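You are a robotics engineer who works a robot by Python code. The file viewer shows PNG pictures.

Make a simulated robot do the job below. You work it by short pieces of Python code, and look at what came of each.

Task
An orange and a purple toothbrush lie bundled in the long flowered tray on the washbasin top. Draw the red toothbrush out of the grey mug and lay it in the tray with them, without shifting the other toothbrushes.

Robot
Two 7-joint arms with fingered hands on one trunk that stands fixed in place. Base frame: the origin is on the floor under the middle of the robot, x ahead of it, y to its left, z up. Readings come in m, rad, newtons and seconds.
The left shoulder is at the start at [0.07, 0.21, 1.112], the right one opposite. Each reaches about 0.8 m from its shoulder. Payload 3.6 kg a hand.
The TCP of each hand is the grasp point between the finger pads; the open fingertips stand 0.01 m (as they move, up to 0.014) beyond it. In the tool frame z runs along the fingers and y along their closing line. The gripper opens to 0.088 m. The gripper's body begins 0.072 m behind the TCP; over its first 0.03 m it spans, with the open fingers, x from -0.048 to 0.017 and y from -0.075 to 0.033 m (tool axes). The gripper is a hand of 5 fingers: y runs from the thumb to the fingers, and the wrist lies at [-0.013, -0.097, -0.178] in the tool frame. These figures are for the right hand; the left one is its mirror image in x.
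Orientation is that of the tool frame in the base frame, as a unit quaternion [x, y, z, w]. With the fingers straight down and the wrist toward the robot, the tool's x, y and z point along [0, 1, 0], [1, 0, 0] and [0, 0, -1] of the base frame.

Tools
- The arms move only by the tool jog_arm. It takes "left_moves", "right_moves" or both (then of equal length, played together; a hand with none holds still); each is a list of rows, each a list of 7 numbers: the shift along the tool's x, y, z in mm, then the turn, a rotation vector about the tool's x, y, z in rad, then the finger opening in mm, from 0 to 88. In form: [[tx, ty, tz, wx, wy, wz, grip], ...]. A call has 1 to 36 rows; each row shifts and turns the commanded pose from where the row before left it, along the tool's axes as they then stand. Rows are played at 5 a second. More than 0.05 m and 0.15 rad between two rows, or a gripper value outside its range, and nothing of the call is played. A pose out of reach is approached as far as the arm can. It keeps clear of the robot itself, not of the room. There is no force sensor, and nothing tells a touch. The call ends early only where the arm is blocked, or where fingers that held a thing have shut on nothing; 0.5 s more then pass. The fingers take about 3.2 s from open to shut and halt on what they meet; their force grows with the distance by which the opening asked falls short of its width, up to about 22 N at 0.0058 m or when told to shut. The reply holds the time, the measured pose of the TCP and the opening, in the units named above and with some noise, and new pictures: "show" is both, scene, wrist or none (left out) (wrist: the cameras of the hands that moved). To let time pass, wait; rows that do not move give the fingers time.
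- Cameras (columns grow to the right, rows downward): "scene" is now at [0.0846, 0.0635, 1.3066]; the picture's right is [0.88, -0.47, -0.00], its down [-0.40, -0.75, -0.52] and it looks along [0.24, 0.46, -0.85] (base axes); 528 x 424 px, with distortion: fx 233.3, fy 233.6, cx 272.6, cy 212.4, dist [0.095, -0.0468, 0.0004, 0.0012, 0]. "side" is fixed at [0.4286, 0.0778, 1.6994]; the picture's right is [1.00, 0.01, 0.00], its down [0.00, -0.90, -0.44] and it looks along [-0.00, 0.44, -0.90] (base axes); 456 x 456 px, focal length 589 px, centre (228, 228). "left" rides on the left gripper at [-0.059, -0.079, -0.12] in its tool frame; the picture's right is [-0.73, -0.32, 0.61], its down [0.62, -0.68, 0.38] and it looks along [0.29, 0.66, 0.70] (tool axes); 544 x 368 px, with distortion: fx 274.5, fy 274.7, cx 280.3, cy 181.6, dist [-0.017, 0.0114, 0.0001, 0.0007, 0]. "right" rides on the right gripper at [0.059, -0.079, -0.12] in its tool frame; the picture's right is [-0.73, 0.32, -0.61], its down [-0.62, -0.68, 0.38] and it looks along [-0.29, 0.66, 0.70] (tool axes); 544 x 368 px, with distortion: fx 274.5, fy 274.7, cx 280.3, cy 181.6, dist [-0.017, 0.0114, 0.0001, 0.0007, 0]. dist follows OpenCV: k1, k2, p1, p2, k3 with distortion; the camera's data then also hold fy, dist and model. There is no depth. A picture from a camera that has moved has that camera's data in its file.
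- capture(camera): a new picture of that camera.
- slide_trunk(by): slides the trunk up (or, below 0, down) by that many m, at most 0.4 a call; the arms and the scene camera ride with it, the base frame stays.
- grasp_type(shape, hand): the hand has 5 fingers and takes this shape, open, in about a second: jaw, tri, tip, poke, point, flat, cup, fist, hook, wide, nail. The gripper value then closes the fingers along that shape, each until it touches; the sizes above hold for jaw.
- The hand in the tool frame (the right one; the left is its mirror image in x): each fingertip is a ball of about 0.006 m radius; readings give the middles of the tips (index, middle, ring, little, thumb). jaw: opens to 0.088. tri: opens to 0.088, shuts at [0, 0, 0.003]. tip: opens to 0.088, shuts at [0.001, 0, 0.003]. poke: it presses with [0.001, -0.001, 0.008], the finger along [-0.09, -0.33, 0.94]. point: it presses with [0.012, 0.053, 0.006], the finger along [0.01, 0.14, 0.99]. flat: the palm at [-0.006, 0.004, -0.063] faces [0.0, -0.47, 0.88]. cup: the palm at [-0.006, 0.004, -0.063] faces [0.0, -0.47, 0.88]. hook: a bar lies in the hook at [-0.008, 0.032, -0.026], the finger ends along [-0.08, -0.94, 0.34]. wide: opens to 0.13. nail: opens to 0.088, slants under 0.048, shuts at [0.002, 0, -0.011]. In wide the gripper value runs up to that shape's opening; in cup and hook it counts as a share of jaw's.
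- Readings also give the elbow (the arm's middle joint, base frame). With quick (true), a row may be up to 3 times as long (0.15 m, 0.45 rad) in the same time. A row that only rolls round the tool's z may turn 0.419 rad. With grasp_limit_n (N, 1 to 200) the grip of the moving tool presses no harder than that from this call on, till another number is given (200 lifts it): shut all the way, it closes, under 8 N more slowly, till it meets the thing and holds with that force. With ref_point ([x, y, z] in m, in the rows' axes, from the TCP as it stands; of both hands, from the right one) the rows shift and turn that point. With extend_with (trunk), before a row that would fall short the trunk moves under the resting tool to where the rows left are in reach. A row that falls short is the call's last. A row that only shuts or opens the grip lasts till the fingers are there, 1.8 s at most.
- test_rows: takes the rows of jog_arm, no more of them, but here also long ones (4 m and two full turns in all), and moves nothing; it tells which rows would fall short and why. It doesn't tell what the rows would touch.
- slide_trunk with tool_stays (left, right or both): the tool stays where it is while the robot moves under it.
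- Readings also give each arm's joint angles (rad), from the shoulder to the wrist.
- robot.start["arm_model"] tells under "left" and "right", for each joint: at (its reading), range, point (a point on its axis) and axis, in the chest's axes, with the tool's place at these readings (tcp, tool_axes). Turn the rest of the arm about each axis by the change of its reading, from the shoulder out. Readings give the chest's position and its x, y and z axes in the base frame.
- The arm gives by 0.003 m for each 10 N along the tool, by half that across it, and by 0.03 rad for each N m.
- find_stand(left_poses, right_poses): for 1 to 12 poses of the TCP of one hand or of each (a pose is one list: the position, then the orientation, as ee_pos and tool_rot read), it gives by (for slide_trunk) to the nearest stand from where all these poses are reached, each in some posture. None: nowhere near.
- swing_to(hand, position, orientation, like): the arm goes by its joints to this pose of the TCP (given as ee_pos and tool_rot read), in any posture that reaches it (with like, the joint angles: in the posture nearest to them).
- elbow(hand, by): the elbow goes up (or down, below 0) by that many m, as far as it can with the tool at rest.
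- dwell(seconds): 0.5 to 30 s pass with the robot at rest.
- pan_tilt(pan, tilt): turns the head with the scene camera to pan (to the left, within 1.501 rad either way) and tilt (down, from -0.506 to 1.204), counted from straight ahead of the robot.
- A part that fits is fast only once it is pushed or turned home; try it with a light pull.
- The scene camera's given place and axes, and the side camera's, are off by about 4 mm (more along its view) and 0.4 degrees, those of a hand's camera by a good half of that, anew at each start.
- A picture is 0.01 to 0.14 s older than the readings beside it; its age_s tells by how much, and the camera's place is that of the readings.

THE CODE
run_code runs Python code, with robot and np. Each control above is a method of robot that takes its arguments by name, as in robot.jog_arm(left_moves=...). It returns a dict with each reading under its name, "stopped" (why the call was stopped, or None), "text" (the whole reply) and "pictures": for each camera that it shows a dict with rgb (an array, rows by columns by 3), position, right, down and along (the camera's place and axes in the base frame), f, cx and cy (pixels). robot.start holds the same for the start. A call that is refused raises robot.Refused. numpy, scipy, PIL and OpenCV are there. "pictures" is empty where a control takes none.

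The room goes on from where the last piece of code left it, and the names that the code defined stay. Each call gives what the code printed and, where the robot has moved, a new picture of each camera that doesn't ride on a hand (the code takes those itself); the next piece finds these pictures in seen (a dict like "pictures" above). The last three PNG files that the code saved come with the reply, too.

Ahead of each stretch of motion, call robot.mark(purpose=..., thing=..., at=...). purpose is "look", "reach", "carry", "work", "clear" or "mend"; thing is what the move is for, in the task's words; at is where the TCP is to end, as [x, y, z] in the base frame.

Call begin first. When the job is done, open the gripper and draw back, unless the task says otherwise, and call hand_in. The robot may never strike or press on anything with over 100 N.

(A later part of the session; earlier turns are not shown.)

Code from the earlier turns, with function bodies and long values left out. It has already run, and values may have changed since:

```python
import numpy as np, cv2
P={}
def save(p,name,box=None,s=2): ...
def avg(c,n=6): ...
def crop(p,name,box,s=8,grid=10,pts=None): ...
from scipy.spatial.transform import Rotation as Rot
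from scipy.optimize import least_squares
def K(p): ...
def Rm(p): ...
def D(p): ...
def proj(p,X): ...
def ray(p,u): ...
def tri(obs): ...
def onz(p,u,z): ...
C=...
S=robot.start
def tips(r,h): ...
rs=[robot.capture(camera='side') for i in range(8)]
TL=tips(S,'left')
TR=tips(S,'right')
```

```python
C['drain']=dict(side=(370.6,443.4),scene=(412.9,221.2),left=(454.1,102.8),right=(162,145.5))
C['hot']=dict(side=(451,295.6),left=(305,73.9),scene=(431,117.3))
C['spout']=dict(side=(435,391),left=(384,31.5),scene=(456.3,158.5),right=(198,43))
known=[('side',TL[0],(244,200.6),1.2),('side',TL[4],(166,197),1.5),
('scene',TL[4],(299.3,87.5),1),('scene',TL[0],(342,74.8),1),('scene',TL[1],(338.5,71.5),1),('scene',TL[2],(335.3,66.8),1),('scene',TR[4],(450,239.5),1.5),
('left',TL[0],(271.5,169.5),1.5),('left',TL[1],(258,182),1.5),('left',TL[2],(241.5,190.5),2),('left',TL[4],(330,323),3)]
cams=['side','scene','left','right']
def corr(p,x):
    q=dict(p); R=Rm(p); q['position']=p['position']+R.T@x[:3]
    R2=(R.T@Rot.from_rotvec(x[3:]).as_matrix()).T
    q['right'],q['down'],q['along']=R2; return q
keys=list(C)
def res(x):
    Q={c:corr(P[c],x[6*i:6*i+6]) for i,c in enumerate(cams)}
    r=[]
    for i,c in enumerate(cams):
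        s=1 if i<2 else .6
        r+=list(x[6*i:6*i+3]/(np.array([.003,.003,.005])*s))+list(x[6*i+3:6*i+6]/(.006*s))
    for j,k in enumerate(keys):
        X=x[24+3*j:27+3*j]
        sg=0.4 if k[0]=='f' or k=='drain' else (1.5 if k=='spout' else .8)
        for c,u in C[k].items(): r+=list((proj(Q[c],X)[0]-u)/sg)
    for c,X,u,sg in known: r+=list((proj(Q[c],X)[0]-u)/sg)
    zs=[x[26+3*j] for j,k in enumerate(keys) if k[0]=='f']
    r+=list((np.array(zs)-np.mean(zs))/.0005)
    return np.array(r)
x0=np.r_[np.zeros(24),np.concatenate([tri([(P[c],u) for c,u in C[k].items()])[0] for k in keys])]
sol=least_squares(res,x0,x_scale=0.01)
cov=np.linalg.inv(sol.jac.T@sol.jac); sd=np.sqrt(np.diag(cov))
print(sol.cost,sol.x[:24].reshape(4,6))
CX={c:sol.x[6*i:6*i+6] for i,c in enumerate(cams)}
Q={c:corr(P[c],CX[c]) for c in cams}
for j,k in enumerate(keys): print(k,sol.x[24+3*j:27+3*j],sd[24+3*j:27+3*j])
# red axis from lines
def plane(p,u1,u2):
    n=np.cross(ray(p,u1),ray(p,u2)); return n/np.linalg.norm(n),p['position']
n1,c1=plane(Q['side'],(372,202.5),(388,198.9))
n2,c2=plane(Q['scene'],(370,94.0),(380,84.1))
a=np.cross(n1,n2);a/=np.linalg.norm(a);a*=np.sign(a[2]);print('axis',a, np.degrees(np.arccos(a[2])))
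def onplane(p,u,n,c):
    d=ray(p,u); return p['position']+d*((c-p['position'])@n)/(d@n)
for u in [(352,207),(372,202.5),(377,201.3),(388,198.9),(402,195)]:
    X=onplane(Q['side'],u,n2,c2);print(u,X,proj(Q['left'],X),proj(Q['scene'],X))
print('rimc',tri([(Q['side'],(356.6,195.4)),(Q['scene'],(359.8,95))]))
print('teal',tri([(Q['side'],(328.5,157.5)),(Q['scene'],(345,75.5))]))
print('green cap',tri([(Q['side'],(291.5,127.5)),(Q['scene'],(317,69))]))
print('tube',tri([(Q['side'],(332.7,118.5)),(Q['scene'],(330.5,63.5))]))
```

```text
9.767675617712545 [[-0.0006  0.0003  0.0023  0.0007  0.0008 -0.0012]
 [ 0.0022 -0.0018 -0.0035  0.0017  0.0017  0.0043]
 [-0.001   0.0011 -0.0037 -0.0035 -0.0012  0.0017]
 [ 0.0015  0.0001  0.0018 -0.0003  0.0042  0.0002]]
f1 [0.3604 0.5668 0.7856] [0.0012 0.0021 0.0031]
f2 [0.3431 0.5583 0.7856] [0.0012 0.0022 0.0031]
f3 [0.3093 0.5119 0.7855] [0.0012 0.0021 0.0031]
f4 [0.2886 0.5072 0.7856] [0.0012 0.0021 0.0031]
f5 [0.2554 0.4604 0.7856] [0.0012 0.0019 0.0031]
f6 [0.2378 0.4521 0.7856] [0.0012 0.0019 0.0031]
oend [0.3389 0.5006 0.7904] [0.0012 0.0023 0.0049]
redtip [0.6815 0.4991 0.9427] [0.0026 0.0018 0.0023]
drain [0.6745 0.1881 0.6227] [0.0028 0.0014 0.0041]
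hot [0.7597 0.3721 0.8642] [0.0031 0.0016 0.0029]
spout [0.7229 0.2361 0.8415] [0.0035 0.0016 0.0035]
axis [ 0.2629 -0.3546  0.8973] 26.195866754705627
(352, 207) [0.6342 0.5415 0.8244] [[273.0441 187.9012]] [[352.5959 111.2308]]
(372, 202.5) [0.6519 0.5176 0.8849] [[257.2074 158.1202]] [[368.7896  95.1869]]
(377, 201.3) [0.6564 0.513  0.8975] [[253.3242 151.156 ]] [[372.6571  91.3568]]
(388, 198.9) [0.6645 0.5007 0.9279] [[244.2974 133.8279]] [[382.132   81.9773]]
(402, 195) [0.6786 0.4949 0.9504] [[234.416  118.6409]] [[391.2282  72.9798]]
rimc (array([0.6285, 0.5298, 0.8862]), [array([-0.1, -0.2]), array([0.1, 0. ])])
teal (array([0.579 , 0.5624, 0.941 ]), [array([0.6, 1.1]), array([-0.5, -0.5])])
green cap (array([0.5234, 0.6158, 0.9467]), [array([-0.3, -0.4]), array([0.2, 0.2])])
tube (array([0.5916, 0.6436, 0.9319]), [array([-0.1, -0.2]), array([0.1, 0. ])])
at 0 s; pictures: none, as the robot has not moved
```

```python
def redpts(p,box,axis):
    im=p['rgb'].astype(float); r=im[...,0]-0.5*(im[...,1]+im[...,2])
    out=[]
    if axis==0:
        for x in range(box[0],box[2]):
            w=np.clip(r[box[1]:box[3],x]-18,0,None)
            if w.sum()>10: out.append((x,box[1]+(w*np.arange(len(w))).sum()/w.sum()))
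    else:
        for y in range(box[1],box[3]):
            w=np.clip(r[y,box[0]:box[2]]-18,0,None)
            if w.sum()>10: out.append((box[0]+(w*np.arange(len(w))).sum()/w.sum(),y))
    return np.array(out)
RP={'side':redpts(P['side'],(368,188,401,212),0),'scene':redpts(P['scene'],(362,76,395,97),1),'left':redpts(P['left'],(230,124,256,144),1)}
N={}
for c,v in RP.items():
    d=np.array([ray(Q[c],u) for u in v]); n=np.linalg.svd(d)[2][2]; N[c]=n; print(c,n,v[0],v[-1])
u,s,vt=np.linalg.svd(np.array(list(N.values()))); a=vt[2]*np.sign(vt[2][2]); print(s,a)
for c1,c2 in [('side','scene'),('side','left'),('scene','left')]:
    b=np.cross(N[c1],N[c2]); print(c1,c2,np.linalg.norm(b),b/np.linalg.norm(b)*np.sign(b[2]))
# rim
rs=[(340,181),(346,177.8),(355,176.3),(364,178),(372,183),(378,193),(375,207.5),(367,212.8),(356,214.2),(347,211.5),(340,205.8),(335.3,197),(335.5,189)]
rc=[(351,90),(358,88),(365,89.5),(369,92.5),(371.3,97),(368,101),(362,102.2),(355,100.8),(350,97.8),(347.8,94)]
th=np.linspace(0,2*np.pi,720)
def circ(x): return np.c_[x[0]+x[3]*np.cos(th),x[1]+x[3]*np.sin(th),np.full_like(th,x[2])]
def rr(x):
    o=[]
    for c,pts in [('side',rs),('scene',rc)]:
        U=proj(Q[c],circ(x))
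        o+=[np.min(np.linalg.norm(U-p,axis=1)) for p in pts]
    return o
rim=least_squares(rr,[.6285,.5298,.886,.033],x_scale=.001,diff_step=1e-4);print(rim.x,np.round(rim.fun,1))
tipR=np.array([0.6815,0.4991,0.9427])
for t in [0,.03,.06,.07,.08,.17,.18,.19]:
    X=tipR-t*a; print(t,X,np.linalg.norm(X[:2]-rim.x[:2]))
for z in [.775,.78]:
    print(z,'mug base',[onz(Q['side'],u,z) for u in [(346,239.5),(327.5,225)]],onz(Q['scene'],(350,131.3),z),onz(Q['left'],(300,205),z))
    print('wall',[onz(Q['side'],u,z) for u in [(258,99),(305.5,134.5),(321,148),(380,195),(424,229.5)]],[onz(Q['scene'],u,z) for u in [(368,111),(404,116)]],[onz(Q['left'],u,z) for u in [(272,154),(287,107),(321,2)]])
print('brushes',[onz(Q['side'],u,.792) for u in [(170.5,230.8),(86,299),(176.2,236.3),(91.5,305.5)]])
```

```text
side [ 0.2387 -0.8807 -0.4092] [368.     204.2903] [400.     196.2238]
scene [-0.3584  0.836   0.4155] [387.8233  76.    ] [368.1373  96.    ]
left [-0.0869  0.9325  0.3506] [237.6448 124.    ] [248.75 143.  ]
[1.7192 0.2096 0.0157] [ 0.3302 -0.3103  0.8914]
side scene 0.12770896579349394 [ 0.1867 -0.3719  0.9093]
side left 0.1701304006798795 [ 0.4279 -0.2829  0.8584]
scene left 0.2921521258790641 [ 0.3229 -0.3066  0.8954]
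[0.6289 0.5308 0.8855 0.0342] [0.4 0.1 0.1 0.1 0.  0.1 0.4 0.1 0.1 0.1 0.2 0.1 0.1 0.2 0.2 0.1 0.7 0.3 0.1 0.1 0.4 0.5 0.1]
0 [0.6815 0.4991 0.9427] 0.06141514566595104
0.03 [0.6716 0.5084 0.916 ] 0.04821236656043784
0.06 [0.6617 0.5177 0.8892] 0.03530790658734464
0.07 [0.6584 0.5208 0.8803] 0.031137133877526386
0.08 [0.6551 0.5239 0.8714] 0.02708248574619283
0.17 [0.6254 0.5519 0.7912] 0.021376141306076547
0.18 [0.6221 0.555  0.7822] 0.025130663358078703
0.19 [0.6188 0.5581 0.7733] 0.02910718389085781
0.775 mug base [array([0.6301, 0.5043, 0.775 ]), array([0.6001, 0.5319, 0.775 ])] [0.6186 0.511  0.775 ] [0.604  0.5289 0.775 ]
wall [array([0.4832, 0.8045, 0.775 ]), array([0.5714, 0.7219, 0.775 ]), array([0.5987, 0.6918, 0.775 ]), array([0.6981, 0.5924, 0.775 ]), array([0.7673, 0.5243, 0.775 ])] [array([0.7369, 0.5646, 0.775 ]), array([0.8236, 0.4827, 0.775 ])] [array([0.7606, 0.534 , 0.775 ]), array([0.8473, 0.4485, 0.775 ]), array([1.0786, 0.2186, 0.775 ])]
0.78 mug base [array([0.629, 0.502, 0.78 ]), array([0.5991, 0.5295, 0.78  ])] [0.6136 0.5068 0.78  ] [0.6003 0.527  0.78  ]
wall [array([0.4829, 0.8005, 0.78  ]), array([0.5706, 0.7184, 0.78  ]), array([0.5978, 0.6884, 0.78  ]), array([0.6966, 0.5896, 0.78  ]), array([0.7655, 0.5219, 0.78  ])] [array([0.7308, 0.5599, 0.78  ]), array([0.8167, 0.4788, 0.78  ])] [array([0.7548, 0.5321, 0.78  ]), array([0.8405, 0.4477, 0.78  ]), array([1.0688, 0.2207, 0.78  ])]
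brushes [array([0.3285, 0.5108, 0.792 ]), array([0.1981, 0.3879, 0.792 ]), array([0.3387, 0.5005, 0.792 ]), array([0.2081, 0.377 , 0.792 ])]
at 0 s; pictures: none, as the robot has not moved
```

```python
AM=robot.start['arm_model']['left']
q0=np.array(AM['at']);RNG=np.array(AM['range']);PT=np.array(AM['point']);AX=np.array(AM['axis']);AX/=np.linalg.norm(AX,axis=1)[:,None]
T0=np.array(AM['tcp']);R0=Rot.from_matrix(np.array(AM['tool_axes']).T).as_matrix()
chest=np.array(S['chest position']);CA=np.array(S['chest axes']).T
def rod(k,t):
    Kx=np.array([[0,-k[2],k[1]],[k[2],0,-k[0]],[-k[1],k[0],0]]);return np.eye(3)+np.sin(t)*Kx+(1-np.cos(t))*Kx@Kx
def fk(q,dz=0):
    R=np.eye(3);t=np.zeros(3);pts=[]
    for i in range(7):
        pts.append(R@PT[i]+t)
        Ri=rod(AX[i],q[i]-q0[i]); t=t+R@(PT[i]-Ri@PT[i]); R=R@Ri
    c=chest+[0,0,dz]
    return c+CA@(R@T0+t),CA@R@R0,c+np.array(pts)@CA.T
print(fk(q0))
def ik(p,R,qi,dz=0,w=0.003):
    def f(q):
        a_,b_,_=fk(q,dz); return np.r_[a_-p,0.2*Rot.from_matrix(b_@R.T).as_rotvec(),w*(q-qi)]
    s=least_squares(f,np.clip(qi,RNG[:,0]+.031,RNG[:,1]-.031),bounds=(RNG[:,0]+.03,RNG[:,1]-.03))
    return s.x,np.linalg.norm(s.fun[:6])
for e in [.035,.2,.4,.6,.8,1,2.1,2.5]:
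    q=q0.copy();q[3]=e;pts=fk(q)[2];print(e,np.linalg.norm(pts[5]-pts[1]))
U=np.array([1,1,0])/2**.5;V=np.array([-1,1,0])/2**.5;Z=np.array([0,0,1.]);W=np.array([U,V,Z])
a=np.array([0.327,-0.311,0.892]);a/=np.linalg.norm(a)
wv=U-a*(a@U);wv/=np.linalg.norm(wv);b=np.cross(wv,a)
def graspR(al,ph):
    al,ph=np.radians([al,ph]); z=wv*np.cos(al)-b*np.sin(al); x=a; y=np.cross(z,x)
    z2=z*np.cos(ph)-a*np.sin(ph); return np.c_[np.cross(y,z2),y,z2]
G=tipR-.043*a
sh=fk(q0)[2][1]
for al in [30,40,50,60,70]:
    for ph in [0,15,30]:
        R=graspR(al,ph); wr=G+R@[.013,-.097,-.178]; cam=G+R@[-.059,-.079,-.12]
        print(al,ph,'wrist',wr,'d %.3f %.3f horiz %.3f %.3f'%(np.linalg.norm(wr-sh),np.linalg.norm(wr+.13*a-sh),np.linalg.norm((wr-sh)[:2]),np.linalg.norm((wr+.13*a-sh)[:2])),'camz %.3f'%cam[2])
save(P['scene'],'a.png',(100,0,528,220),3)
```

```text
(array([0.3948, 0.4384, 1.0423]), array([[ 0.0001,  1.    ,  0.0008],
       [ 1.    , -0.0001,  0.0008],
       [ 0.0008,  0.0008, -1.    ]]), array([[0.0702, 0.1425, 1.1121],
       [0.0702, 0.2104, 1.1121],
       [0.0435, 0.2942, 1.1393],
       [0.009 , 0.4968, 1.2079],
       [0.106 , 0.5001, 1.2186],
       [0.2978, 0.4508, 1.2201],
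       [0.3309, 0.4508, 1.1762]]))
0.035 0.5989277326478696
0.2 0.600824913333981
0.4 0.5976496164339217
0.6 0.5885068198419716
0.8 0.5734880570570169
1 0.5527437238311711
2.1 0.3482832104462089
2.5 0.24422734502841092
30 0 wrist [0.5323 0.3613 0.9157] d 0.524 0.523 horiz 0.486 0.517 camz 0.857
30 15 wrist [0.55   0.3558 0.9585] d 0.524 0.534 horiz 0.501 0.533 camz 0.884
30 30 wrist [0.5697 0.3624 1.0002] d 0.534 0.553 horiz 0.522 0.553 camz 0.915
40 0 wrist [0.5572 0.3419 0.8998] d 0.547 0.546 horiz 0.504 0.537 camz 0.846
40 15 wrist [0.5734 0.3367 0.9432] d 0.546 0.555 horiz 0.519 0.552 camz 0.872
40 30 wrist [0.5898 0.3436 0.9863] d 0.551 0.570 horiz 0.536 0.570 camz 0.902
50 0 wrist [0.5856 0.3276 0.8844] d 0.576 0.574 horiz 0.529 0.563 camz 0.835
50 15 wrist [0.6003 0.3223 0.9283] d 0.572 0.581 horiz 0.542 0.577 camz 0.860
50 30 wrist [0.6132 0.329  0.9726] d 0.573 0.591 horiz 0.556 0.591 camz 0.891
60 0 wrist [0.6167 0.3188 0.87  ] d 0.607 0.606 horiz 0.557 0.593 camz 0.824
60 15 wrist [0.6297 0.3131 0.9143] d 0.602 0.611 horiz 0.569 0.605 camz 0.849
60 30 wrist [0.6393 0.319  0.9596] d 0.599 0.616 horiz 0.579 0.615 camz 0.879
70 0 wrist [0.6494 0.3158 0.8569] d 0.642 0.640 horiz 0.589 0.625 camz 0.814
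70 15 wrist [0.661  0.3095 0.9016] d 0.635 0.643 horiz 0.599 0.636 camz 0.839
70 30 wrist [0.6672 0.314  0.9476] d 0.628 0.644 horiz 0.606 0.643 camz 0.869
at 0 s; pictures: a.png
```

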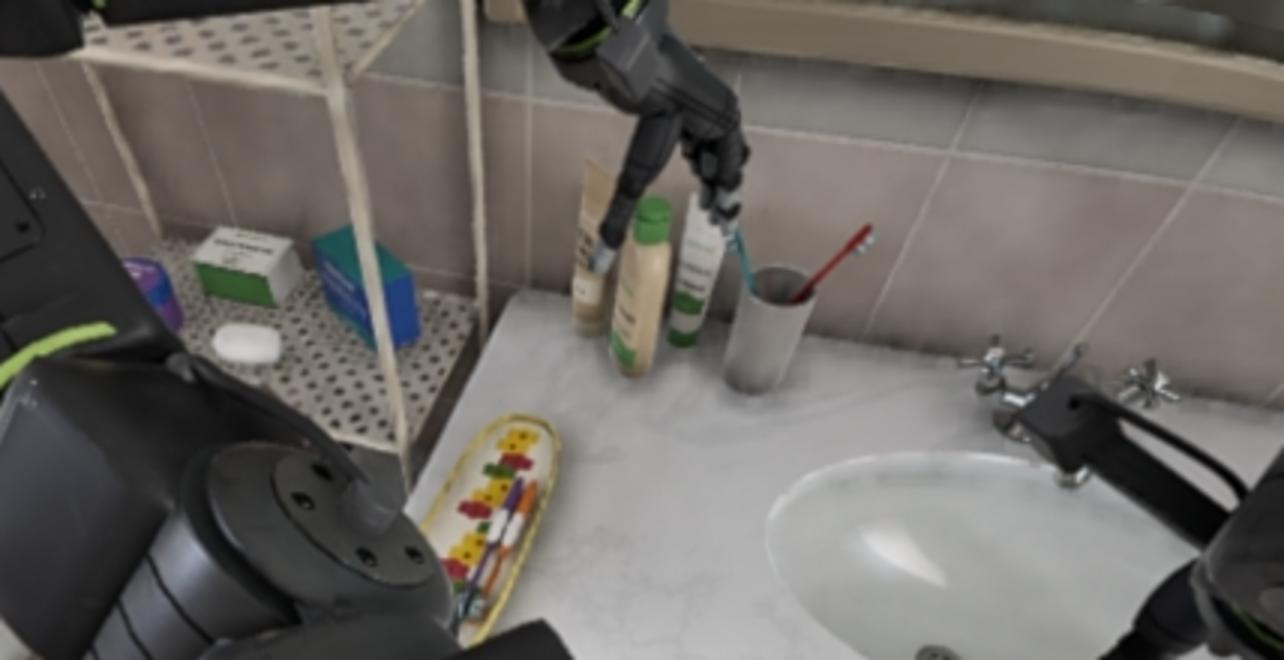

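```python
# mirror lower edge, as a line along V
def uzline(c,u):
    d=W@ray(Q[c],u);o=W@Q[c]['position'];n=np.array([d[2],-d[0]]);n/=np.linalg.norm(n);return n,n@o[[0,2]]
def lineV(obs):
    L=[uzline(*o) for o in obs];A=np.array([l[0] for l in L]);B=np.array([l[1] for l in L]);x=np.linalg.lstsq(A,B,rcond=None)[0];return x,A@x-B
print('mirror',lineV([('side',(255,0)),('side',(455,146)),('scene',(333,15)),('scene',(527,40)),('left',(147,135)),('left',(208,0))]))
def post(obs):
    A=[];B=[]
    for c,u in obs:
        d=W@ray(Q[c],u);o=W@Q[c]['position'];n=np.array([d[1],-d[0]]);n/=np.linalg.norm(n);A.append(n);B.append(n@o[:2])
    x=np.linalg.lstsq(np.array(A),np.array(B),rcond=None)[0];return x,np.array(A)@x-B
print('post front',post([('side',(91,50)),('side',(131,185)),('scene',(208,5)),('scene',(234,150))]))
print('post back',post([('side',(236,5)),('side',(235,110)),('scene',(256,3)),('scene',(261,110))]))
print('shelf corner',W@tri([(Q['side'],(92,57)),(Q['scene'],(212,29))])[0])
rimT=[(207,206),(201,195),(188,188.5),(160,198),(130,217.5),(101,238),(72,263),(49,286),(42,304),(48,318),(62,324),(80,320.5),(108,302.5),(141,277),(175,248.5),(198,225)]
rimS=[(273,138.5),(281,141.3),(285.2,147),(284,158),(280,168),(275,181),(269,194),(263.5,205),(258,213.5),(265,139.5),(257,148),(249,161),(241,176)]
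from scipy.interpolate import splprep,splev
tck,_=splprep(np.array(rimT+rimT[:1]).T,s=0,per=1);RT=np.array(splev(np.linspace(0,1,600),tck)).T
for z in [.79,.795,.8,.805,.81,.815]:
    X=np.array([onz(Q['side'],u,z) for u in RT]);Uu=proj(Q['scene'],X)
    print(z,np.sqrt(np.mean([np.min(np.linalg.norm(Uu-p,axis=1))**2 for p in rimS])),(X@W.T).min(0),(X@W.T).max(0))
for u in [(170.5,230.8),(138.5,255),(115,274.5),(100,287),(86,299),(176.2,236.3),(91.5,305.5)]: print(u,W@onz(Q['side'],u,.792))
for al,ph in [(50,15),(54,15),(50,10)]:
    R=graspR(al,ph)
    q,e=ik(G,R,q0,w=.001);print(al,ph,q,e,fk(q)[2][3])
    q2,e=ik(G+.13*a,R,q,w=.001);print('  up',q2,e)
    Rb=np.c_[-U,Z,V]@np.c_[a,b,wv].T
    Rf=Rb@R; Pf=W.T@[.457,.157,.795]
    q3,e=ik(Pf,Rf,q2,w=.001);print('  place',q3,e,fk(q3)[2][[3,5]],'cam',Pf+Rf@[-.059,-.079,-.12]);print(W@Rf)
    print(robot.find_stand(left_poses=[list(G)+list(Rot.from_matrix(R).as_quat()),list(G+.13*a)+list(Rot.from_matrix(R).as_quat()),list(Pf)+list(Rot.from_matrix(Rf).as_quat())])['text'])
```

```text
mirror (array([0.8832, 1.0399]), array([ 0.0003, -0.0004,  0.0003,  0.0023, -0.0026,  0.    ]))
post front (array([0.6149, 0.2667]), array([ 0.0002, -0.0003, -0.0019,  0.0019]))
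post back (array([0.8885, 0.2688]), array([ 0.0008, -0.0008, -0.0003,  0.0003]))
shelf corner [0.6145 0.2672 1.089 ]
0.79 0.48605103763983104 [0.3514 0.0998 0.79  ] [0.6792 0.2027 0.79  ]
0.795 0.6179994888431445 [0.3514 0.0979 0.795 ] [0.6774 0.2002 0.795 ]
0.8 0.9302440464983497 [0.3514 0.096  0.8   ] [0.6756 0.1977 0.8   ]
0.805 1.2962130278213522 [0.3515 0.0941 0.805 ] [0.6739 0.1952 0.805 ]
0.81 1.676494214053804 [0.3515 0.0921 0.81  ] [0.6721 0.1928 0.81  ]
0.815 2.06254383688385 [0.3516 0.0902 0.815 ] [0.6703 0.1903 0.815 ]
(170.5, 230.8) [0.5935 0.1289 0.792 ]
(138.5, 255) [0.5253 0.1332 0.792 ]
(115, 274.5) [0.4749 0.134  0.792 ]
(100, 287) [0.4435 0.1344 0.792 ]
(86, 299) [0.4144 0.1343 0.792 ]
(176.2, 236.3) [0.5934 0.1145 0.792 ]
(91.5, 305.5) [0.4138 0.1195 0.792 ]
50 15 [ 1.2727  0.5921 -1.6632  0.8143 -0.0004 -1.2871  0.0412] 2.8562705157468877e-05 [0.3281 0.3576 1.0301]
  up [ 1.4671  0.4685 -1.6142  0.7091  0.0793 -1.3031 -0.1961] 3.7018704097854636e-06
  place [ 1.5363 -0.3714  2.3238  2.1616 -2.8323 -0.3033  2.0885] 0.07968022809005247 [[0.3629 0.1189 1.0822]
 [0.2965 0.3445 0.9079]] cam [0.3329 0.3501 0.8447]
[[-0.9659 -0.      0.2588]
 [ 0.1664  0.766   0.6209]
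 [-0.1983  0.6428 -0.7399]]
by: None
54 15 [ 1.2886  0.5079 -1.7402  0.6703  0.0521 -1.2922  0.0854] 3.824615379979834e-05 [0.3396 0.3346 1.0289]
  up [ 1.4761  0.3683 -1.6931  0.5263  0.1207 -1.2815 -0.1527] 6.53815227934598e-06
  place [ 0.6717  0.3904 -2.5356  0.0649  1.6359 -1.3837  2.598 ] 0.28152935501204857 [[0.232  0.3119 0.8703]
 [0.4054 0.4286 0.6655]] cam [0.3302 0.3528 0.8547]
[[-0.9659 -0.      0.2588]
 [ 0.1521  0.809   0.5678]
 [-0.2094  0.5878 -0.7815]]
by: None
50 10 [ 1.258   0.5879 -1.6974  0.8068 -0.0634 -1.2896  0.0493] 2.8939535867789505e-05 [0.3271 0.3566 1.0252]
  up [ 1.453   0.4857 -1.6476  0.7429  0.019  -1.3053 -0.1912] 2.7841881043880427e-06
  place [ 1.5098 -0.3714  2.2946  2.0774 -2.8323 -0.4694  2.0626] 0.07191077457924686 [[0.3622 0.1194 1.075 ]
 [0.3166 0.3492 0.8995]] cam [0.3396 0.3594 0.8426]
[[-0.9848 -0.      0.1736]
 [ 0.1116  0.766   0.633 ]
 [-0.133   0.6428 -0.7544]]
by: None
at 0 s; pictures: scene, side
```

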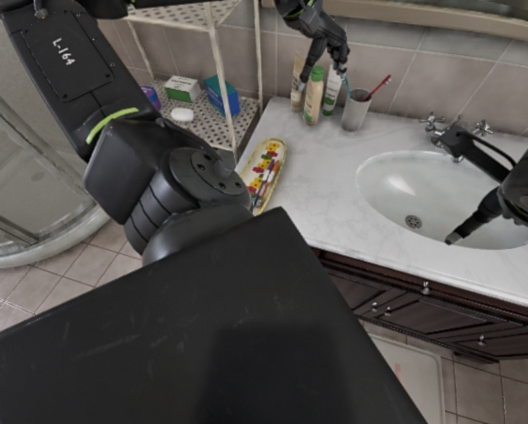

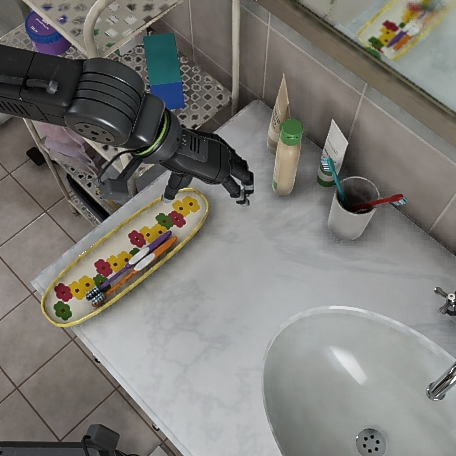

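```python
def sub1(k,p,q):
    p=p-k*(k@p);q=q-k*(k@q);return np.arctan2(k@np.cross(p,q),p@q)
def sph(k1,k2,k3,R):
    # R = rod(k1,t1) rod(k2,t2) rod(k3,t3)
    p=k3;q=R@k3;c=k1@k2
    al=(c*(k2@p)-k1@q)/(c*c-1);be=(c*(k1@q)-k2@p)/(c*c-1);n=np.cross(k1,k2)
    g=(1-al*al-be*be-2*al*be*c)/(n@n)
    if g<0: return []
    out=[]
    for s in (1,-1):
        z=al*k1+be*k2+s*np.sqrt(g)*n;t2=sub1(k2,p,z);t1=sub1(k1,z,q)
        R3=(rod(k1,t1)@rod(k2,t2)).T@R;out.append((t1,t2,sub1(k3,k2,R3@k2)))
    return out
SH=PT[1];WR=PT[5];EL=PT[3]
ee=np.linspace(.2,2.52,300);dd=np.array([np.linalg.norm(EL+rod(AX[3],e-q0[3])@(WR-EL)-SH) for e in ee])
WT=R0.T@(WR-T0);MID=RNG.mean(1)
OFF=np.array(S['left_ee_pos'])-fk(q0)[0]
def wrap(q): return (q-MID+np.pi)%(2*np.pi)-np.pi+MID
def allik(p,R,dz=0,n=72):
    pc=CA.T@(p-OFF-chest-[0,0,dz]);Rc=CA.T@R;w=pc+Rc@WT-SH;d=np.linalg.norm(w)
    if d>dd[0] or d<dd[-1]: return np.zeros((0,7))
    e=np.interp(d,dd[::-1],ee[::-1]);R4=rod(AX[3],e-q0[3]);w0=EL+R4@(WR-EL)-SH
    k=np.cross(w0,w);Ra=rod(k/np.linalg.norm(k),np.arctan2(np.linalg.norm(k),w0@w));out=[]
    for ps in np.linspace(0,2*np.pi,n,endpoint=False):
        Rs=rod(w/d,ps)@Ra
        for s in sph(*AX[:3],Rs):
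            for t in sph(*AX[4:],(Rs@R4).T@Rc@R0.T):
                out.append(wrap(q0+np.r_[s,e-q0[3],t]))
    return np.array(out)
def marg(q): return np.minimum(q-RNG[:,0],RNG[:,1]-q).min(-1)
def best(p,R,dz=0):
    qs=allik(p,R,dz)
    if not len(qs): return -9,None
    m=marg(qs);i=m.argmax();return m[i],qs[i]
def placeR(rho,ph,flip=1):
    # rho>0: z leans toward +V
    rho,ph=np.radians([rho,ph]);z=-Z*np.cos(rho)+V*np.sin(rho);x=-U*flip;y=np.cross(z,x)
    z2=z*np.cos(ph)+U*np.sin(ph);return np.c_[np.cross(y,z2),y,z2]
Pf=W.T@[.457,.157,.795]
for ph in [0,15,30]:
  for rho in [-15,0,15,30]:
    print('P',ph,rho,[round(best(Pf,placeR(rho,ph),dz)[0],2) for dz in [-.1,0,.1,.2,.28]],best(Pf,placeR(rho,ph),0)[1])
for ph in [0,15,30]:
  for rho in [-15,0,15,30]:
    print('N',ph,rho,[round(best(Pf,placeR(rho,ph,-1),dz)[0],2) for dz in [-.1,0,.1,.2,.28]],best(Pf,placeR(rho,ph,-1),0)[1])
```

```text
P 0 -15 [np.float64(0.01), np.float64(0.11), np.float64(0.33), np.float64(0.4), np.float64(0.57)] [ 0.3598  1.919  -1.0998  2.4033 -1.9346  1.2379 -0.0618]
P 0 0 [np.float64(0.03), np.float64(0.15), np.float64(0.13), np.float64(0.21), np.float64(0.33)] [-0.5938  2.1384 -0.3188  2.3608 -1.7826  1.1922  0.187 ]
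P 0 15 [np.float64(0.09), np.float64(0.16), np.float64(0.08), np.float64(0.12), np.float64(0.18)] [-0.953   2.4094 -0.0934  2.2656 -1.5645  1.21    0.2747]
P 0 30 [np.float64(0.01), np.float64(0.02), np.float64(0.04), np.float64(0.12), np.float64(0.22)] [ 1.6991 -0.3648  2.5413  2.1306 -0.2424  0.5483 -0.579 ]
P 15 -15 [-9, -9, np.float64(0.22), np.float64(0.32), np.float64(0.47)] None
P 15 0 [-9, np.float64(0.03), np.float64(0.06), np.float64(0.12), np.float64(0.25)] [-0.6735  2.055  -0.2712  2.4828  1.0469 -1.3721 -2.572 ]
P 15 15 [-9, np.float64(0.1), np.float64(0.01), np.float64(0.06), np.float64(0.16)] [-1.0516  2.4298 -0.0404  2.3789  1.3306 -1.3037 -2.4498]
P 15 30 [np.float64(-0.06), np.float64(-0.05), np.float64(-0.03), np.float64(0.05), np.float64(0.15)] [ 1.6724 -0.4387  2.6166  2.2379  2.4509 -0.4275 -3.0364]
P 30 -15 [-9, -9, np.float64(0.06), np.float64(0.25), np.float64(0.4)] None
P 30 0 [-9, -9, np.float64(0.04), np.float64(0.17), np.float64(0.3)] None
P 30 15 [-9, np.float64(-0.05), np.float64(0.03), np.float64(0.14), np.float64(0.22)] [-0.2995 -0.4278  0.4812  2.434  -1.1616 -1.4612  1.6435]
P 30 30 [-9, np.float64(-0.05), np.float64(0.03), np.float64(0.08), np.float64(0.16)] [-0.3366 -0.3861  0.3765  2.2929 -1.4451 -1.4666  1.7418]
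N 0 -15 [np.float64(0.22), np.float64(0.52), np.float64(0.65), np.float64(0.66), np.float64(0.55)] [ 0.4605  2.0473 -1.6706  1.9957  0.4178  0.7275  0.4512]
N 0 0 [np.float64(0.27), np.float64(0.37), np.float64(0.59), np.float64(0.91), np.float64(0.96)] [ 1.2187  2.1824 -1.9284  2.1387  2.2269 -0.6143 -1.4376]
N 0 15 [np.float64(0.18), np.float64(0.27), np.float64(0.47), np.float64(0.77), np.float64(1.09)] [ 1.5969  2.2031 -2.0293  2.2468  1.5683 -0.9626 -0.8235]
N 0 30 [np.float64(0.12), np.float64(0.21), np.float64(0.41), np.float64(0.7), np.float64(1.02)] [ 1.5768  2.0472 -2.0163  2.3082  1.3233 -1.1437 -0.496 ]
N 15 -15 [np.float64(0.16), np.float64(0.39), np.float64(0.64), np.float64(0.64), np.float64(0.68)] [ 0.9234  2.1692 -2.0178  2.1238  0.3764  0.5211  0.2343]
N 15 0 [np.float64(0.12), np.float64(0.24), np.float64(0.47), np.float64(0.77), np.float64(0.94)] [ 1.3094  2.3142 -2.0454  2.2734  1.9828 -0.4095 -1.4579]
N 15 15 [np.float64(0.02), np.float64(0.12), np.float64(0.34), np.float64(0.65), np.float64(0.98)] [ 1.5397  2.3109 -2.067   2.3898  1.28   -0.7659 -0.8098]
N 15 30 [-9, np.float64(0.06), np.float64(0.28), np.float64(0.59), np.float64(0.9)] [ 1.5192  2.1325 -2.0525  2.4582  1.0021 -1.0239 -0.4694]
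N 30 -15 [np.float64(0.13), np.float64(0.31), np.float64(0.44), np.float64(0.54), np.float64(0.62)] [ 1.0745  2.2401 -2.2157  2.2082  0.7483  0.4761 -0.3895]
N 30 0 [np.float64(0.0), np.float64(0.15), np.float64(0.41), np.float64(0.69), np.float64(0.82)] [ 1.308   2.3869 -2.179   2.3597  1.8369 -0.1234 -1.59  ]
N 30 15 [-9, np.float64(0.03), np.float64(0.28), np.float64(0.61), np.float64(0.91)] [ 1.5075  2.4101 -2.1821  2.4828  0.8751 -0.5604 -0.7303]
N 30 30 [-9, -9, np.float64(0.2), np.float64(0.54), np.float64(0.82)] None
at 0 s; pictures: none, as the robot has not moved
```

```python
for dz in [0,.1,.2,.28]:
  for ph in [5,15,25]:
    for rho in [-10,0,10]:
        qs=allik(Pf,placeR(rho,ph),dz,n=120)
        if not len(qs): continue
        qs=qs[(qs[:,5]<0)&(qs[:,2]<1)]
        m=marg(qs);i=m.argmax()
        print(dz,ph,rho,'m %.2f n %d'%(m[i],(m>0.03).sum()),qs[i].round(2),'elbow',fk(qs[i],dz)[2][3].round(2))
```

```text
0 5 -10 m 0.07 n 14 [-0.25  2.04 -0.64  2.44  1.15 -1.12 -2.91] elbow [0.12 0.49 1.23]
0 5 0 m 0.11 n 12 [-0.56  2.05 -0.32  2.41  1.23 -1.31 -2.84] elbow [0.16 0.49 1.21]
0 5 10 m 0.17 n 8 [-0.88  2.31 -0.12  2.35  1.4  -1.24 -2.74] elbow [0.25 0.44 1.22]
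0 15 0 m 0.03 n 10 [-0.69  2.09 -0.27  2.48  1.05 -1.34 -2.55] elbow [0.18 0.48 1.21]
0 15 10 m 0.09 n 6 [-0.97  2.36 -0.1   2.42  1.24 -1.27 -2.45] elbow [0.27 0.43 1.21]
0 25 10 m 0.05 n 3 [-1.1   2.46 -0.07  2.46  1.12 -1.32 -2.14] elbow [0.29 0.41 1.19]
0.1 5 -10 m 0.16 n 13 [-1.    1.81 -0.07  2.21  0.93 -1.15 -2.82] elbow [0.14 0.51 1.23]
0.1 5 0 m -0.04 n 0 [ 1.56  1.38 -2.54  2.16  0.98 -1.45 -2.87] elbow [0.15 0.51 1.19]
0.1 5 10 m -0.09 n 0 [ 0.04 -0.47  0.84  2.09 -1.13 -1.5   1.38] elbow [0.1  0.09 0.93]
0.1 15 -10 m 0.01 n 0 [ 0.47  1.54 -1.48  2.27  0.66 -1.41 -2.75] elbow [0.09 0.52 1.18]
0.1 15 0 m -0.06 n 0 [-0.12 -0.45  0.79  2.22 -0.83 -1.47  1.48] elbow [0.06 0.1  0.93]
0.1 15 10 m -0.05 n 0 [-0.16 -0.43  0.68  2.14 -1.04 -1.47  1.6 ] elbow [0.05 0.1  0.93]
0.1 25 -10 m -0.00 n 0 [-0.31 -0.4   0.74  2.3  -0.54 -1.4   1.68] elbow [0.   0.11 0.93]
0.1 25 0 m -0.00 n 0 [-0.35 -0.37  0.6   2.24 -0.77 -1.42  1.79] elbow [-0.01  0.12  0.93]
0.1 25 10 m 0.00 n 0 [-0.33 -0.37  0.53  2.17 -1.01 -1.41  1.85] elbow [-0.    0.11  0.93]
0.2 5 -10 m 0.22 n 7 [ 1.12  1.24 -2.35  1.89  0.84 -1.05 -2.78] elbow [0.17 0.49 1.24]
0.2 5 0 m 0.19 n 7 [ 1.14  1.11 -2.38  1.83  0.97 -1.2  -2.76] elbow [0.2  0.48 1.23]
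0.2 5 10 m 0.10 n 3 [ 1.16  0.95 -2.44  1.74  1.12 -1.31 -2.76] elbow [0.24 0.45 1.21]
0.2 15 -10 m 0.25 n 17 [ 1.    1.22 -2.27  1.94  0.63 -1.16 -2.52] elbow [0.17 0.49 1.23]
0.2 15 0 m 0.14 n 8 [ 1.11  1.06 -2.41  1.88  0.81 -1.27 -2.5 ] elbow [0.21 0.47 1.22]
0.2 15 10 m 0.07 n 5 [-0.2  -0.33  0.65  1.78 -1.01 -1.34  1.91] elbow [0.03 0.13 1.02]
0.2 25 -10 m 0.18 n 20 [-0.45 -0.21  0.55  1.95 -0.52 -1.24  2.08] elbow [-0.04  0.16  1.03]
0.2 25 0 m 0.15 n 9 [-0.4  -0.24  0.52  1.88 -0.77 -1.26  2.12] elbow [-0.02  0.15  1.02]
0.2 25 10 m 0.12 n 6 [-0.33 -0.29  0.51  1.79 -1.02 -1.28  2.16] elbow [-0.    0.14  1.02]
0.28 5 -10 m 0.26 n 29 [ 0.9   1.   -2.31  1.57  0.87 -0.87 -2.72] elbow [0.2  0.46 1.26]
0.28 5 0 m 0.22 n 21 [ 0.92  0.89 -2.34  1.49  1.03 -1.02 -2.77] elbow [0.23 0.43 1.25]
0.28 5 10 m 0.17 n 18 [ 0.93  0.75 -2.39  1.38  1.19 -1.15 -2.81] elbow [0.25 0.41 1.23]
0.28 15 -10 m 0.38 n 51 [ 0.77  1.   -2.18  1.61  0.64 -1.01 -2.48] elbow [0.19 0.46 1.25]
0.28 15 0 m 0.26 n 31 [ 0.82  0.89 -2.24  1.53  0.81 -1.15 -2.54] elbow [0.21 0.43 1.23]
0.28 15 10 m 0.18 n 21 [ 0.87  0.74 -2.36  1.42  1.01 -1.24 -2.58] elbow [0.24 0.4  1.22]
0.28 25 -10 m 0.32 n 52 [-0.42 -0.08  0.44  1.61 -0.55 -1.08  2.35] elbow [-0.03  0.2   1.1 ]
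0.28 25 0 m 0.27 n 30 [-0.35 -0.12  0.43  1.53 -0.79 -1.15  2.39] elbow [-0.01  0.19  1.1 ]
0.28 25 10 m 0.22 n 20 [-0.27 -0.17  0.46  1.41 -1.04 -1.2   2.44] elbow [0.02 0.17 1.09]
at 0 s; pictures: none, as the robot has not moved
```

```python
from scipy.spatial.transform import Slerp
def rows_from(p0,R0_,poses,grips):
    rows=[];p,R=p0,R0_
    for (p1,R1),g in zip(poses,grips):
        rows.append([float(x) for x in list(R.T@(p1-p)*1000)+list(Rot.from_matrix(R.T@R1).as_rotvec())+[g]]);p,R=p1,R1
    return rows
def slerp(Ra,Rb,s): return Ra@Rot.from_rotvec(s*Rot.from_matrix(Ra.T@Rb).as_rotvec()).as_matrix()
def ease(n,k=3):
    w=np.ones(n)
    for i in range(k): w[i]=min(w[i],(i+1)/(k+1)); w[-1-i]=min(w[-1-i],(i+1)/(k+1))
    return np.cumsum(w)/w.sum()
def bez(pts,s):
    pts=[np.array(p,float) for p in pts]
    while len(pts)>1: pts=[(1-s)*x+s*y for x,y in zip(pts[:-1],pts[1:])]
    return pts[0]
RG=graspR(53,13);G=tipR-.046*a
print(W@G,W@RG)
dapp=RG@np.array([0,np.sin(.5),np.cos(.5)]);PRE=G-.055*dapp+np.array([0,0,.004]);print('pre',W@PRE)
pS=np.array(S['left_ee_pos']);RS=Rot.from_quat(S['left_tool_rot']).as_matrix()
ss=ease(18)
path=[(bez([pS,PRE-.07*dapp+[0,0,.03],PRE],s),slerp(RS,RG,s)) for s in ss]
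gr=[88+(42-88)*min(1,s*1.2) for s in ss]
rows=rows_from(pS,RS,path,gr)
print(np.abs(np.linalg.norm(np.array(rows)[:,:3],axis=1)).max(),np.linalg.norm(np.array(rows)[:,3:6],axis=1).max())
ddraw=-.29*V+.957*Z
t=robot.test_rows(left_moves=rows_from(pS,RS,path+[(G,RG),(G+.135*ddraw,RG)],gr+[42,42]));print(t['text'])
hot=np.array([0.7597,0.3721,0.8642])
box=np.array([[x,y,z] for x in(-.02,.048) for y,z in [(.035,-.03),(.04,-.05),(.035,-.075),(.02,-.11),(-.03,-.16)]])
for p,R in path[8:]+[(G,RG)]:
    X=p+box@R.T;print((W@p).round(3),'tap %.3f'%np.linalg.norm(X-hot,axis=1).min(),'cam',(W@(p+R@[-.059,-.079,-.12])).round(3),'umax %.3f'%(X@U).max())
def rimd(X):
    r=np.linalg.norm(X[:2]-rim.x[:2])-rim.x[3];return np.hypot(r,max(0,X[2]-rim.x[2]))
for nm,t_ in [('index shut',[-.005,.0095,.003]),('index open',[-.005,.027,.003]),('thumb shut',[0,-.0095,.003]),('thumb open',[0,-.027,.003]),('thumb mid',[0,-.035,-.03])]: print(nm,rimd(G+RG@t_))
```

```text
[ 0.8343 -0.1082  0.9017] [[ 0.1464  0.7986  0.5838]
 [-0.2787 -0.533   0.7989]
 [ 0.9492 -0.2797  0.1446]]
pre [ 0.7851 -0.1327  0.9061]
29.97374275323411 0.11471340620421294
left hand would fall short: row 12, 13, 14, 15, 16, 17, 18, 19, 20 (row 12: joint 1, 2 at its end (1 is at the shoulder); short by 0.004 m and 0.035 rad; another posture of the arm reaches the last pose; with extend_with the robot looks for a place from which the rows are in reach)
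left fingertips at the last pose, as now bent (base frame): [[0.736, 0.496, 1.014], [0.741, 0.496, 1.027], [0.746, 0.492, 1.04], [0.751, 0.475, 1.051], [0.645, 0.476, 1.046]]
[ 0.706 -0.108  0.955] tap 0.173 cam [ 0.566 -0.153  1.005] umax 0.745
[ 0.718 -0.117  0.946] tap 0.152 cam [ 0.575 -0.166  0.983] umax 0.754
[ 0.73  -0.125  0.938] tap 0.132 cam [ 0.585 -0.176  0.961] umax 0.763
[ 0.741 -0.131  0.931] tap 0.115 cam [ 0.595 -0.182  0.94 ] umax 0.771
[ 0.752 -0.135  0.924] tap 0.101 cam [ 0.605 -0.185  0.92 ] umax 0.779
[ 0.762 -0.137  0.918] tap 0.090 cam [ 0.616 -0.185  0.9  ] umax 0.786
[ 0.772 -0.137  0.913] tap 0.080 cam [ 0.627 -0.182  0.881] umax 0.793
[ 0.779 -0.135  0.909] tap 0.077 cam [ 0.635 -0.177  0.867] umax 0.798
[ 0.783 -0.134  0.907] tap 0.076 cam [ 0.64  -0.172  0.859] umax 0.801
[ 0.785 -0.133  0.906] tap 0.076 cam [ 0.643 -0.17   0.855] umax 0.803
[ 0.834 -0.108  0.902] tap 0.075 cam [ 0.693 -0.146  0.85 ] umax 0.852
index shut 0.015124108379814228
index open 0.027824427132400006
thumb shut 0.019337796084765775
thumb open 0.026737213383390395
thumb mid 0.02935957121366296
at 0 s; pictures: scene, side
```

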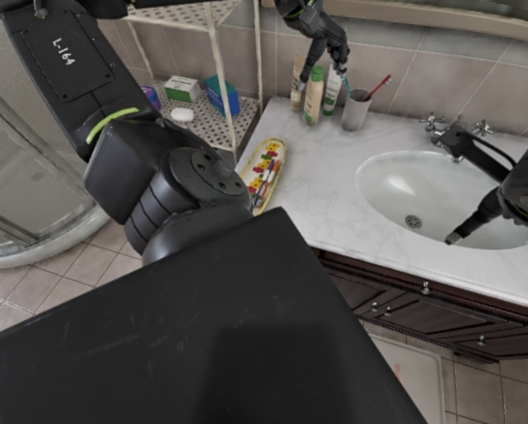

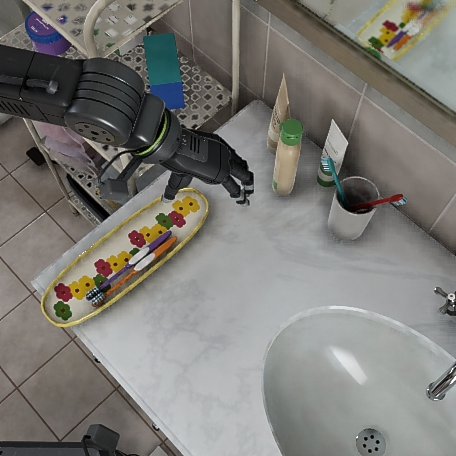

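```python
PRE=G-.075*dapp+np.array([0,0,.008])
for nm,p in [('pre',PRE),('G',G),('up',G+.135*ddraw)]:
    qs=allik(p,RG,0,n=36);qs=qs[(marg(qs)>0.0)]
    print(nm)
    for q in qs:
        if q[5]<0 and q[0]>0 : print('  ',q.round(2),'%.2f'%marg(q),fk(q)[2][3].round(2))
```

```text
pre
   [ 1.64 -0.25  2.52  1.07  1.74 -0.85  0.69] 0.05 [0.37 0.15 1.11]
   [ 1.58 -0.32  2.35  1.07  1.91 -0.76  0.66] 0.08 [0.37 0.13 1.09]
   [ 1.51 -0.37  2.17  1.07  2.1  -0.68  0.61] 0.03 [0.36 0.12 1.08]
   [ 0.96 -0.39  1.04  1.07 -2.51 -0.56 -0.3 ] 0.01 [0.32 0.12 0.96]
   [ 0.89 -0.34  0.86  1.07 -2.26 -0.63 -0.42] 0.06 [0.31 0.13 0.94]
   [ 0.82 -0.28  0.69  1.07 -2.05 -0.7  -0.51] 0.12 [0.31 0.14 0.92]
   [ 0.77 -0.21  0.53  1.07 -1.86 -0.79 -0.56] 0.20 [0.3  0.16 0.91]
   [ 0.73 -0.13  0.37  1.07 -1.7  -0.87 -0.58] 0.27 [0.3  0.18 0.9 ]
   [ 0.71 -0.04  0.21  1.07 -1.55 -0.97 -0.59] 0.36 [0.29 0.2  0.9 ]
   [ 0.7   0.04  0.06  1.07 -1.4  -1.06 -0.58] 0.36 [0.29 0.23 0.9 ]
   [ 0.7   0.13 -0.09  1.07 -1.26 -1.15 -0.55] 0.27 [0.29 0.25 0.9 ]
   [ 0.71  0.21 -0.24  1.07 -1.13 -1.23 -0.52] 0.18 [0.29 0.27 0.9 ]
   [ 0.74  0.3  -0.4   1.07 -0.99 -1.31 -0.47] 0.10 [0.29 0.29 0.91]
   [ 0.78  0.37 -0.57  1.07 -0.86 -1.38 -0.41] 0.03 [0.29 0.31 0.92]
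G
   [ 1.16  0.55 -1.42  0.75 -0.22 -1.31 -0.03] 0.11 [0.33 0.35 1.01]
   [ 1.24  0.55 -1.62  0.75 -0.07 -1.31  0.04] 0.10 [0.33 0.35 1.02]
   [ 1.31  0.54 -1.82  0.75  0.07 -1.31  0.11] 0.10 [0.34 0.34 1.03]
   [ 1.38  0.52 -2.01  0.75  0.22 -1.31  0.18] 0.11 [0.34 0.34 1.05]
   [ 1.44  0.49 -2.21  0.75  0.36 -1.29  0.24] 0.13 [0.35 0.33 1.06]
   [ 1.49  0.45 -2.39  0.75  0.5  -1.26  0.3 ] 0.15 [0.35 0.33 1.07]
   [ 1.52 -0.01  2.55  0.75  1.7  -0.83  0.55] 0.01 [0.38 0.22 1.07]
   [ 1.49 -0.06  2.39  0.75  1.87 -0.76  0.54] 0.18 [0.37 0.21 1.07]
   [ 1.44 -0.1   2.22  0.75  2.06 -0.7   0.5 ] 0.30 [0.37 0.2  1.05]
   [ 1.39 -0.13  2.05  0.75  2.27 -0.65  0.44] 0.27 [0.37 0.19 1.04]
   [ 1.33 -0.16  1.88  0.75  2.5  -0.6   0.36] 0.24 [0.37 0.19 1.03]
   [ 1.27 -0.17  1.71  0.75  2.74 -0.57  0.26] 0.12 [0.36 0.19 1.02]
   [ 1.08 -0.15  1.19  0.75 -2.75 -0.57 -0.1 ] 0.11 [0.35 0.19 0.98]
   [ 1.03 -0.12  1.01  0.75 -2.5  -0.6  -0.2 ] 0.28 [0.34 0.2  0.97]
   [ 0.98 -0.08  0.85  0.75 -2.27 -0.65 -0.29] 0.32 [0.34 0.21 0.96]
   [ 0.94 -0.04  0.68  0.75 -2.07 -0.7  -0.35] 0.36 [0.33 0.22 0.95]
   [ 0.9   0.01  0.52  0.75 -1.88 -0.76 -0.38] 0.41 [0.33 0.23 0.94]
   [ 0.87  0.07  0.35  0.75 -1.7  -0.82 -0.4 ] 0.47 [0.32 0.24 0.94]
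   [ 0.86  0.13  0.19  0.75 -1.54 -0.89 -0.41] 0.53 [0.32 0.25 0.94]
   [ 0.85  0.19  0.03  0.75 -1.38 -0.95 -0.4 ] 0.46 [0.32 0.27 0.94]
   [ 0.85  0.25 -0.13  0.75 -1.23 -1.02 -0.38] 0.40 [0.31 0.28 0.94]
   [ 0.87  0.31 -0.3   0.75 -1.08 -1.08 -0.35] 0.34 [0.31 0.3  0.94]
   [ 0.89  0.37 -0.47  0.75 -0.94 -1.13 -0.31] 0.28 [0.31 0.31 0.95]
   [ 0.93  0.42 -0.65  0.75 -0.79 -1.18 -0.26] 0.23 [0.31 0.32 0.96]
   [ 0.97  0.47 -0.83  0.75 -0.65 -1.22 -0.21] 0.19 [0.32 0.33 0.97]
   [ 1.03  0.5  -1.02  0.75 -0.51 -1.26 -0.15] 0.15 [0.32 0.34 0.98]
   [ 1.09  0.53 -1.22  0.75 -0.36 -1.29 -0.09] 0.13 [0.32 0.34 0.99]
up
   [ 1.51  0.54 -1.7   0.83  0.1  -1.39 -0.16] 0.02 [0.35 0.34 1.09]
   [ 1.58  0.53 -1.9   0.83  0.24 -1.38 -0.09] 0.04 [0.35 0.34 1.11]
   [ 1.65  0.5  -2.1   0.83  0.39 -1.36 -0.02] 0.06 [0.35 0.33 1.12]
   [ 1.72  0.46 -2.29  0.83  0.53 -1.32  0.05] 0.09 [0.35 0.33 1.13]
   [ 1.77  0.41 -2.47  0.83  0.67 -1.28  0.11] 0.10 [0.36 0.32 1.15]
   [ 1.78 -0.1   2.5   0.83  1.88 -0.77  0.29] 0.07 [0.38 0.2  1.15]
   [ 1.73 -0.15  2.33  0.83  2.07 -0.7   0.25] 0.23 [0.38 0.18 1.14]
   [ 1.68 -0.2   2.16  0.83  2.28 -0.64  0.18] 0.20 [0.38 0.17 1.13]
   [ 1.62 -0.23  1.99  0.83  2.51 -0.59  0.09] 0.17 [0.38 0.17 1.11]
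   [ 1.55 -0.25  1.81  0.83  2.77 -0.56 -0.03] 0.09 [0.37 0.16 1.1 ]
   [ 1.34 -0.25  1.28  0.83 -2.69 -0.57 -0.43] 0.15 [0.37 0.16 1.05]
   [ 1.27 -0.22  1.1   0.83 -2.44 -0.6  -0.54] 0.18 [0.37 0.17 1.04]
   [ 1.21 -0.19  0.93  0.83 -2.21 -0.66 -0.63] 0.22 [0.36 0.18 1.02]
   [ 1.16 -0.14  0.76  0.83 -2.01 -0.72 -0.68] 0.26 [0.36 0.19 1.01]
   [ 1.12 -0.09  0.59  0.83 -1.82 -0.79 -0.72] 0.32 [0.36 0.2  1.  ]
   [ 1.08 -0.03  0.43  0.83 -1.65 -0.86 -0.74] 0.37 [0.35 0.21 0.99]
   [ 1.06  0.04  0.27  0.83 -1.49 -0.93 -0.74] 0.44 [0.35 0.23 0.99]
   [ 1.05  0.11  0.11  0.83 -1.34 -1.   -0.72] 0.41 [0.35 0.25 0.98]
   [ 1.04  0.17 -0.05  0.83 -1.2  -1.07 -0.7 ] 0.34 [0.35 0.26 0.99]
   [ 1.05  0.24 -0.21  0.83 -1.05 -1.14 -0.66] 0.28 [0.34 0.28 0.99]
   [ 1.07  0.31 -0.38  0.83 -0.91 -1.2  -0.62] 0.22 [0.34 0.29 1.  ]
   [ 1.11  0.37 -0.55  0.83 -0.77 -1.25 -0.57] 0.16 [0.34 0.31 1.  ]
   [ 1.15  0.42 -0.73  0.83 -0.63 -1.3  -0.51] 0.12 [0.34 0.32 1.01]
   [ 1.21  0.47 -0.91  0.83 -0.49 -1.33 -0.45] 0.08 [0.34 0.33 1.03]
   [ 1.27  0.51 -1.1   0.83 -0.34 -1.36 -0.38] 0.05 [0.34 0.34 1.04]
   [ 1.35  0.53 -1.3   0.83 -0.2  -1.38 -0.31] 0.03 [0.34 0.34 1.06]
   [ 1.43  0.54 -1.5   0.83 -0.05 -1.39 -0.24] 0.02 [0.34 0.34 1.07]
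at 0 s; pictures: none, as the robot has not moved
```

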